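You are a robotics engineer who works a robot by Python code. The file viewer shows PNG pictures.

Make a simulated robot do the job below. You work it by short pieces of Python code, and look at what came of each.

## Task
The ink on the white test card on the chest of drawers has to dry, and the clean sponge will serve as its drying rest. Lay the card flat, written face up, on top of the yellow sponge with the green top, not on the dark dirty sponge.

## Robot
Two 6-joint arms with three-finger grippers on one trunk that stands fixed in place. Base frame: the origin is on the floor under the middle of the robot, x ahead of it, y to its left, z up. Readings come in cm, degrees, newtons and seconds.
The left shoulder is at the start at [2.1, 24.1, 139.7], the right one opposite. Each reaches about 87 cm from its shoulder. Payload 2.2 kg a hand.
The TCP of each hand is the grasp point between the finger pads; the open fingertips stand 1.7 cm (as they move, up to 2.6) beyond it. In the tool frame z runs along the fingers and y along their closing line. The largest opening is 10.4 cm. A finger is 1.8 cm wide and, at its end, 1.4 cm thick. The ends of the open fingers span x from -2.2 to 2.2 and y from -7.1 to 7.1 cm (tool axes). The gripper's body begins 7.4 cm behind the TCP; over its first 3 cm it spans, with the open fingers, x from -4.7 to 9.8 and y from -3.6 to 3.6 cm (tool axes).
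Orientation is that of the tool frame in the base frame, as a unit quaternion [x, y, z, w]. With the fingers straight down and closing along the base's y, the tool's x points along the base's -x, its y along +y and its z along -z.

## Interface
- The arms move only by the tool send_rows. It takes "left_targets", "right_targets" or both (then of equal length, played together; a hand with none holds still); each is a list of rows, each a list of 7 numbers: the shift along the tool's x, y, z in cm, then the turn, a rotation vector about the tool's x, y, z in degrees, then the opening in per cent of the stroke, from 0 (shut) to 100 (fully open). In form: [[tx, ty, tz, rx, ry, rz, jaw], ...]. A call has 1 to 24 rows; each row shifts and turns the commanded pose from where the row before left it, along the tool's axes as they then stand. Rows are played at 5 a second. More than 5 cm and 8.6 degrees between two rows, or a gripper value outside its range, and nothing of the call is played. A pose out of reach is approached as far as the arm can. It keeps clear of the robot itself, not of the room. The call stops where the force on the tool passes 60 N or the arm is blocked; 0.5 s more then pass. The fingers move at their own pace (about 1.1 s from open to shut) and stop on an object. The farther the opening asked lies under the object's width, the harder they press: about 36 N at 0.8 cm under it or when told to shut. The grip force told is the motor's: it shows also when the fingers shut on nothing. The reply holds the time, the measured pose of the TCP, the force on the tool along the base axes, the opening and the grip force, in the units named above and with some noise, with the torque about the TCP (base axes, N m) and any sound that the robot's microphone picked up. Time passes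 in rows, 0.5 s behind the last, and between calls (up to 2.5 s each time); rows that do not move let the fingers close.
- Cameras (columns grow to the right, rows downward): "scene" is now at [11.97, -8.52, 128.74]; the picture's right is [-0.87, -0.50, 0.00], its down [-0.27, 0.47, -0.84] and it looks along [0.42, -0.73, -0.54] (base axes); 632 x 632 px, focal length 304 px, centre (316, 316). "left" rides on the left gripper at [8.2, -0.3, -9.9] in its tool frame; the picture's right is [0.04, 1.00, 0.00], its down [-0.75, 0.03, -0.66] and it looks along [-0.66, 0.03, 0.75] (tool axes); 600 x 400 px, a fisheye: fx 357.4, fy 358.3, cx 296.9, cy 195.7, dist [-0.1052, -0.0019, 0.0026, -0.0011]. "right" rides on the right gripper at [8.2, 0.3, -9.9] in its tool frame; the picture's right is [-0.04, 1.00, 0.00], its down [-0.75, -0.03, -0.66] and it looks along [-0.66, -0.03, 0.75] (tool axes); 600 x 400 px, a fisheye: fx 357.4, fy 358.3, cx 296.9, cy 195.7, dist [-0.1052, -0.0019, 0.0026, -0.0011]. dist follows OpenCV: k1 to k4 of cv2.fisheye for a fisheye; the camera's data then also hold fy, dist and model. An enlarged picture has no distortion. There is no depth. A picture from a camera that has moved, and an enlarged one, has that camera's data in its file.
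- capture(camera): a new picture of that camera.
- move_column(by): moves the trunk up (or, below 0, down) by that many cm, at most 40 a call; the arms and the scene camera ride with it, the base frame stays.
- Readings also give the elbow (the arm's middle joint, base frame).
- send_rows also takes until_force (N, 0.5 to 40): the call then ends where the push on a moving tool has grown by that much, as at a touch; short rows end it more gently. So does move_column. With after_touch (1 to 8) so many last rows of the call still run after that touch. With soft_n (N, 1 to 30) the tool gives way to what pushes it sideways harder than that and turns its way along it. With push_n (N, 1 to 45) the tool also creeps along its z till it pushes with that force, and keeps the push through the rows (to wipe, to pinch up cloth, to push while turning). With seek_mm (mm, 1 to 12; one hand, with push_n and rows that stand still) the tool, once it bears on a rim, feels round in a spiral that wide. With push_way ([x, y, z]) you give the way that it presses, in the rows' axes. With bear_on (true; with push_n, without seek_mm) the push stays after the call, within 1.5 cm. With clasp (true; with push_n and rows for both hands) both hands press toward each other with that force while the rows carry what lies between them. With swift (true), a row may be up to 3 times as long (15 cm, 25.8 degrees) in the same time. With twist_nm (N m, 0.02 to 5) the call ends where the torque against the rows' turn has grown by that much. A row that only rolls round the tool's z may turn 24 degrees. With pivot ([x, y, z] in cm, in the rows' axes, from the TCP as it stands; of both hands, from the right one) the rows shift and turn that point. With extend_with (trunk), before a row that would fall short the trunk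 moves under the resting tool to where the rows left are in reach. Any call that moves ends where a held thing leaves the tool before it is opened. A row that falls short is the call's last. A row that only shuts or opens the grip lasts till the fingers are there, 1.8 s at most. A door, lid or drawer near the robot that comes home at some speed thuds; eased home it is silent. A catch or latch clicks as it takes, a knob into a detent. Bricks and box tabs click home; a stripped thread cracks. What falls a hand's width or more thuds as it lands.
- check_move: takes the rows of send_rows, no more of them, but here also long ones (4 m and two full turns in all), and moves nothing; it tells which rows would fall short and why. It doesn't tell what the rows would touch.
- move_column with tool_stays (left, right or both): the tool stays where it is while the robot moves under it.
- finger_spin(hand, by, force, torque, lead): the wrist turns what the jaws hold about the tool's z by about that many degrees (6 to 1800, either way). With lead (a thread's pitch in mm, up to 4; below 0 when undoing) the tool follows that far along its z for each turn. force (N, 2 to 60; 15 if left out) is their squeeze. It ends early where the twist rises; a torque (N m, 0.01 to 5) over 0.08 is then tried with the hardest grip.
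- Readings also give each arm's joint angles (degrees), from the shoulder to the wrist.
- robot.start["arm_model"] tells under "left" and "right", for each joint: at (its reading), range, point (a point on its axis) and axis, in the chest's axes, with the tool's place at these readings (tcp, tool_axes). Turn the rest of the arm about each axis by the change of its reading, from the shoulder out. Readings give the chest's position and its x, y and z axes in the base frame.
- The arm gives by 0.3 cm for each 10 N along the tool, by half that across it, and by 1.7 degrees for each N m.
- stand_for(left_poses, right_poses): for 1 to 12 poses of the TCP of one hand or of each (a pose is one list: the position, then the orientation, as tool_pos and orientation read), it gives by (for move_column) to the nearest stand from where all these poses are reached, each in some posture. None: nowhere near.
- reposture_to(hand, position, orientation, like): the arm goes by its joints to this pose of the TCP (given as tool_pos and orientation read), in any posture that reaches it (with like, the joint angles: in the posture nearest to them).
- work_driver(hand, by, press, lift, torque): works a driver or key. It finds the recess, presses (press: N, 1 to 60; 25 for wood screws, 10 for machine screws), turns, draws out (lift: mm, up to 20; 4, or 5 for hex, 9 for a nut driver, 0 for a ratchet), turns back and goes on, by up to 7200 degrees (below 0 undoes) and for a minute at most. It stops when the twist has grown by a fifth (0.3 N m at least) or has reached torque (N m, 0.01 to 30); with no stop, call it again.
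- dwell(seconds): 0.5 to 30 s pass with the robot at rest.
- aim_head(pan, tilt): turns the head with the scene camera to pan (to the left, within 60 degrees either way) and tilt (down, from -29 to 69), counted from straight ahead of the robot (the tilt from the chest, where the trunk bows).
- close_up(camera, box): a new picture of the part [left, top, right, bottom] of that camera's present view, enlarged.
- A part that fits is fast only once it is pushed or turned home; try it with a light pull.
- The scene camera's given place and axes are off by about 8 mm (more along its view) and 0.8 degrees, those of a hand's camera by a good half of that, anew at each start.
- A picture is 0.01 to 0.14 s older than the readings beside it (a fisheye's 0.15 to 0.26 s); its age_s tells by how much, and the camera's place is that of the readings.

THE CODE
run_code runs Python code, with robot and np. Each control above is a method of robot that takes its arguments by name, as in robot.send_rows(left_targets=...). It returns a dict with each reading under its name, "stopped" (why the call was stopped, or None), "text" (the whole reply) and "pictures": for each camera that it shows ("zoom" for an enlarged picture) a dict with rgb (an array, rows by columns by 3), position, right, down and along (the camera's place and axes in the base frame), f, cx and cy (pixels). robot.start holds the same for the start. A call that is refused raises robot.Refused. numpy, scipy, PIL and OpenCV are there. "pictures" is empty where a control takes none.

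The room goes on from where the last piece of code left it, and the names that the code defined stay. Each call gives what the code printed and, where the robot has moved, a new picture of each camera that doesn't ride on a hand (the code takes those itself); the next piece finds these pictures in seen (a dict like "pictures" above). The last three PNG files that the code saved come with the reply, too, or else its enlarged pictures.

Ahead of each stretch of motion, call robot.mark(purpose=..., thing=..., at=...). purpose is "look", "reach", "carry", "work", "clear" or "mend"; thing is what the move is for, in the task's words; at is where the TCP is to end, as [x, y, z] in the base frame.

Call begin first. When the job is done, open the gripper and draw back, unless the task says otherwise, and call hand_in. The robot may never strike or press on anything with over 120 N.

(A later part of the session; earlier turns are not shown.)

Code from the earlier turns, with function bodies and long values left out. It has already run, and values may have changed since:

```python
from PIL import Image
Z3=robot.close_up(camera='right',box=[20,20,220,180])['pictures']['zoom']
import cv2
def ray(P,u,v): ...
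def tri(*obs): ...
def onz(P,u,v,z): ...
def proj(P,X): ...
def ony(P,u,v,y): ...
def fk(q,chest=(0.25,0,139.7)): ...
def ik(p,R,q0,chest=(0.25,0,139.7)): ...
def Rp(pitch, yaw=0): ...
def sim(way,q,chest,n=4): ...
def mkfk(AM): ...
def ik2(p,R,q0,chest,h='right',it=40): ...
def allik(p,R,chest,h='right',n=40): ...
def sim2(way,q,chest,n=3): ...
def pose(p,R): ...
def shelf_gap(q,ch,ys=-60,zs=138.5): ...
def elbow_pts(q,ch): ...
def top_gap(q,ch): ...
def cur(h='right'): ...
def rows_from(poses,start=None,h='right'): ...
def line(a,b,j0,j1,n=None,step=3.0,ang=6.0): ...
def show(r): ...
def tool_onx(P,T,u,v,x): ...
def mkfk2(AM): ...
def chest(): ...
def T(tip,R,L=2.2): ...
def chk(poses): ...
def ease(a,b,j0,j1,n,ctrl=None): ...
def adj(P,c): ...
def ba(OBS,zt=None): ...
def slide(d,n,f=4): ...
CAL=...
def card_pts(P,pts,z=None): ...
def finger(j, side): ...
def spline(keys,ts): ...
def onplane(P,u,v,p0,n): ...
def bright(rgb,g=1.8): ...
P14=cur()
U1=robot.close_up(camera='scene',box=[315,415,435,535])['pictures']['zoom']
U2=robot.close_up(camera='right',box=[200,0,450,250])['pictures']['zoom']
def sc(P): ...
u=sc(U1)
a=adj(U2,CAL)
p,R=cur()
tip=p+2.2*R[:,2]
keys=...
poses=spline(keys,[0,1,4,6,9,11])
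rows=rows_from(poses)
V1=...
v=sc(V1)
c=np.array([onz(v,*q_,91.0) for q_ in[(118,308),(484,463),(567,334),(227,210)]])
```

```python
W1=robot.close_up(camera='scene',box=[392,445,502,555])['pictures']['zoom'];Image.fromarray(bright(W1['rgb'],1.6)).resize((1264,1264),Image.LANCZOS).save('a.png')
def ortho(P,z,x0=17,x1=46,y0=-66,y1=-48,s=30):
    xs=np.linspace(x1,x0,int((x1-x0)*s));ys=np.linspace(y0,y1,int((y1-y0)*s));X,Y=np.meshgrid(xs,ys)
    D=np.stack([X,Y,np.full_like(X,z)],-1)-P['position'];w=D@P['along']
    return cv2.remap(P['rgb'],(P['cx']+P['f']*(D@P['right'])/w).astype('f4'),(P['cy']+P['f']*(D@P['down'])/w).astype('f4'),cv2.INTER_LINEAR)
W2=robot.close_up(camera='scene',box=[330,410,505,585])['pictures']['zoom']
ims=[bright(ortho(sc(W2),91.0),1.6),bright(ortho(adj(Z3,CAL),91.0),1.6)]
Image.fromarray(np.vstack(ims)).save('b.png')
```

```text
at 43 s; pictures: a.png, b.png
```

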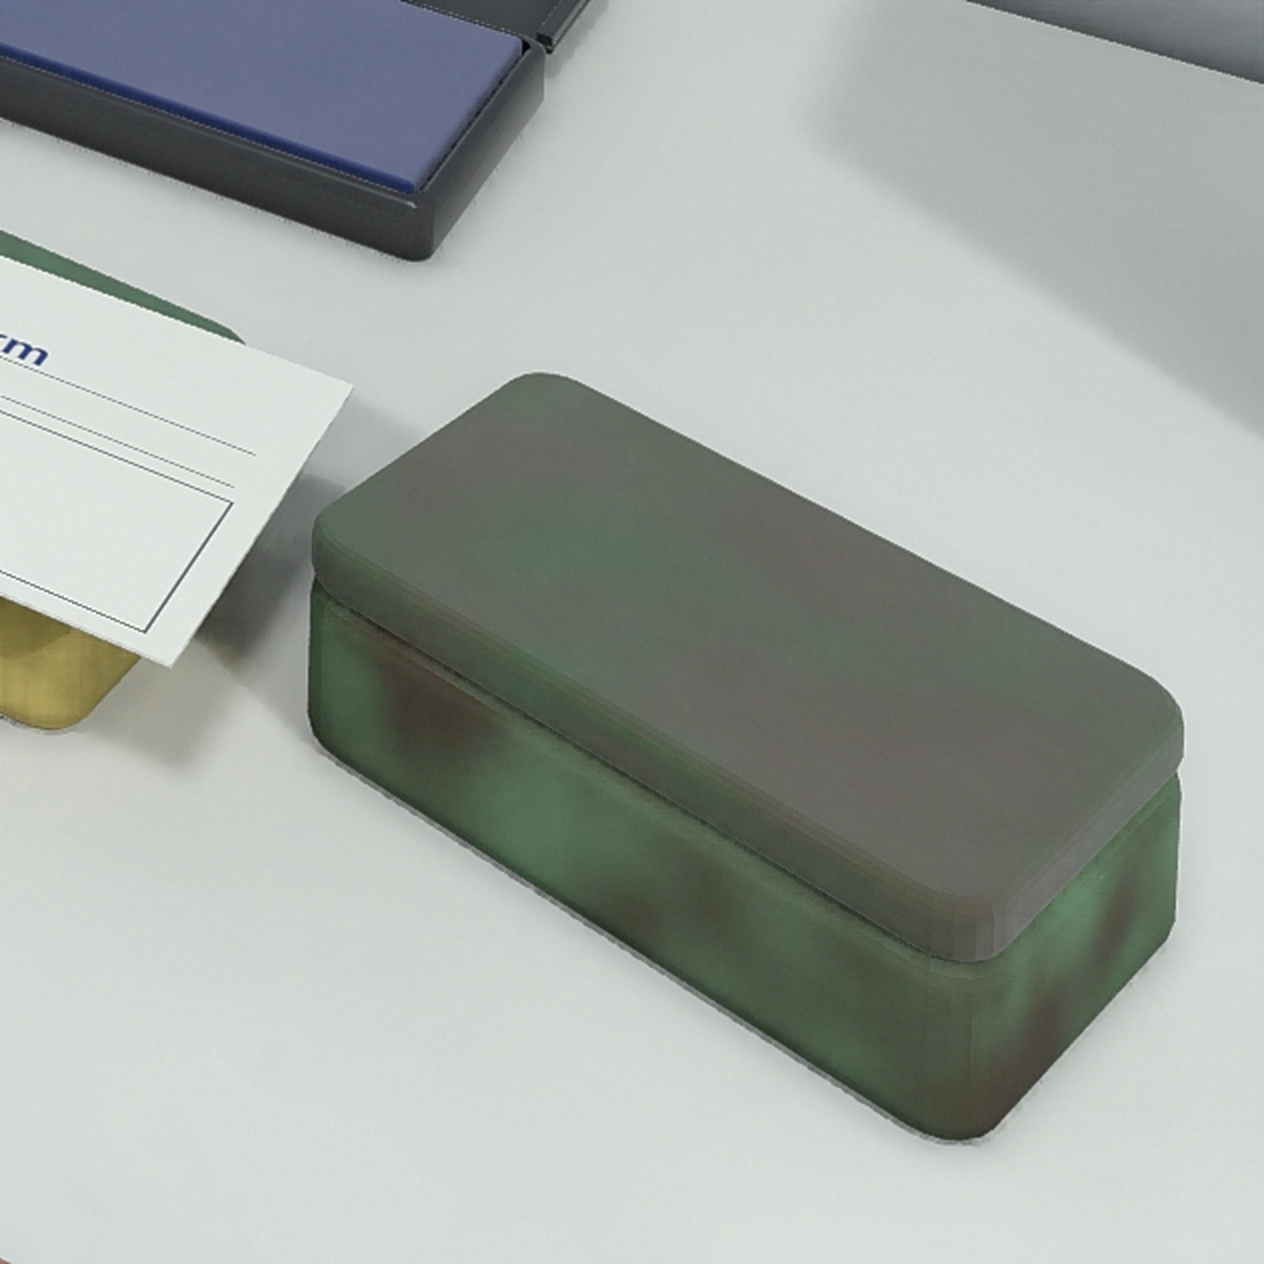

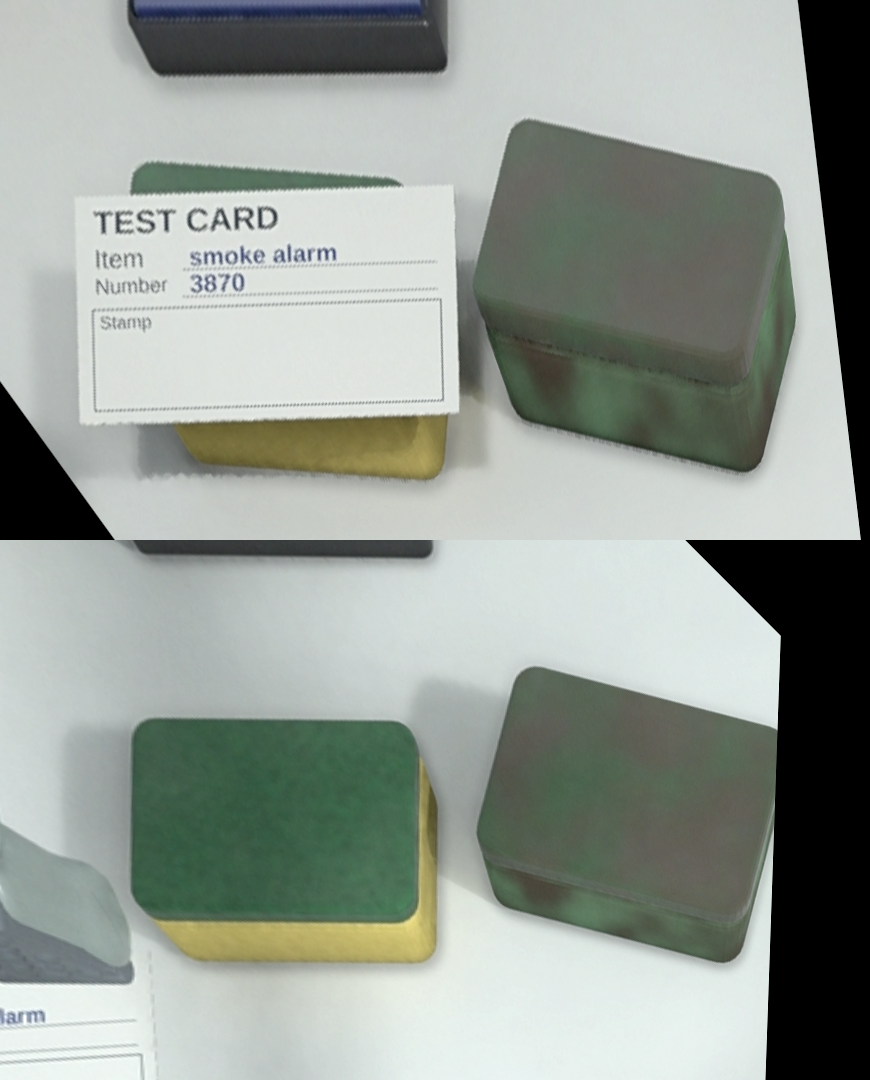

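Request:
hand_in()

```text
Handed in.
```

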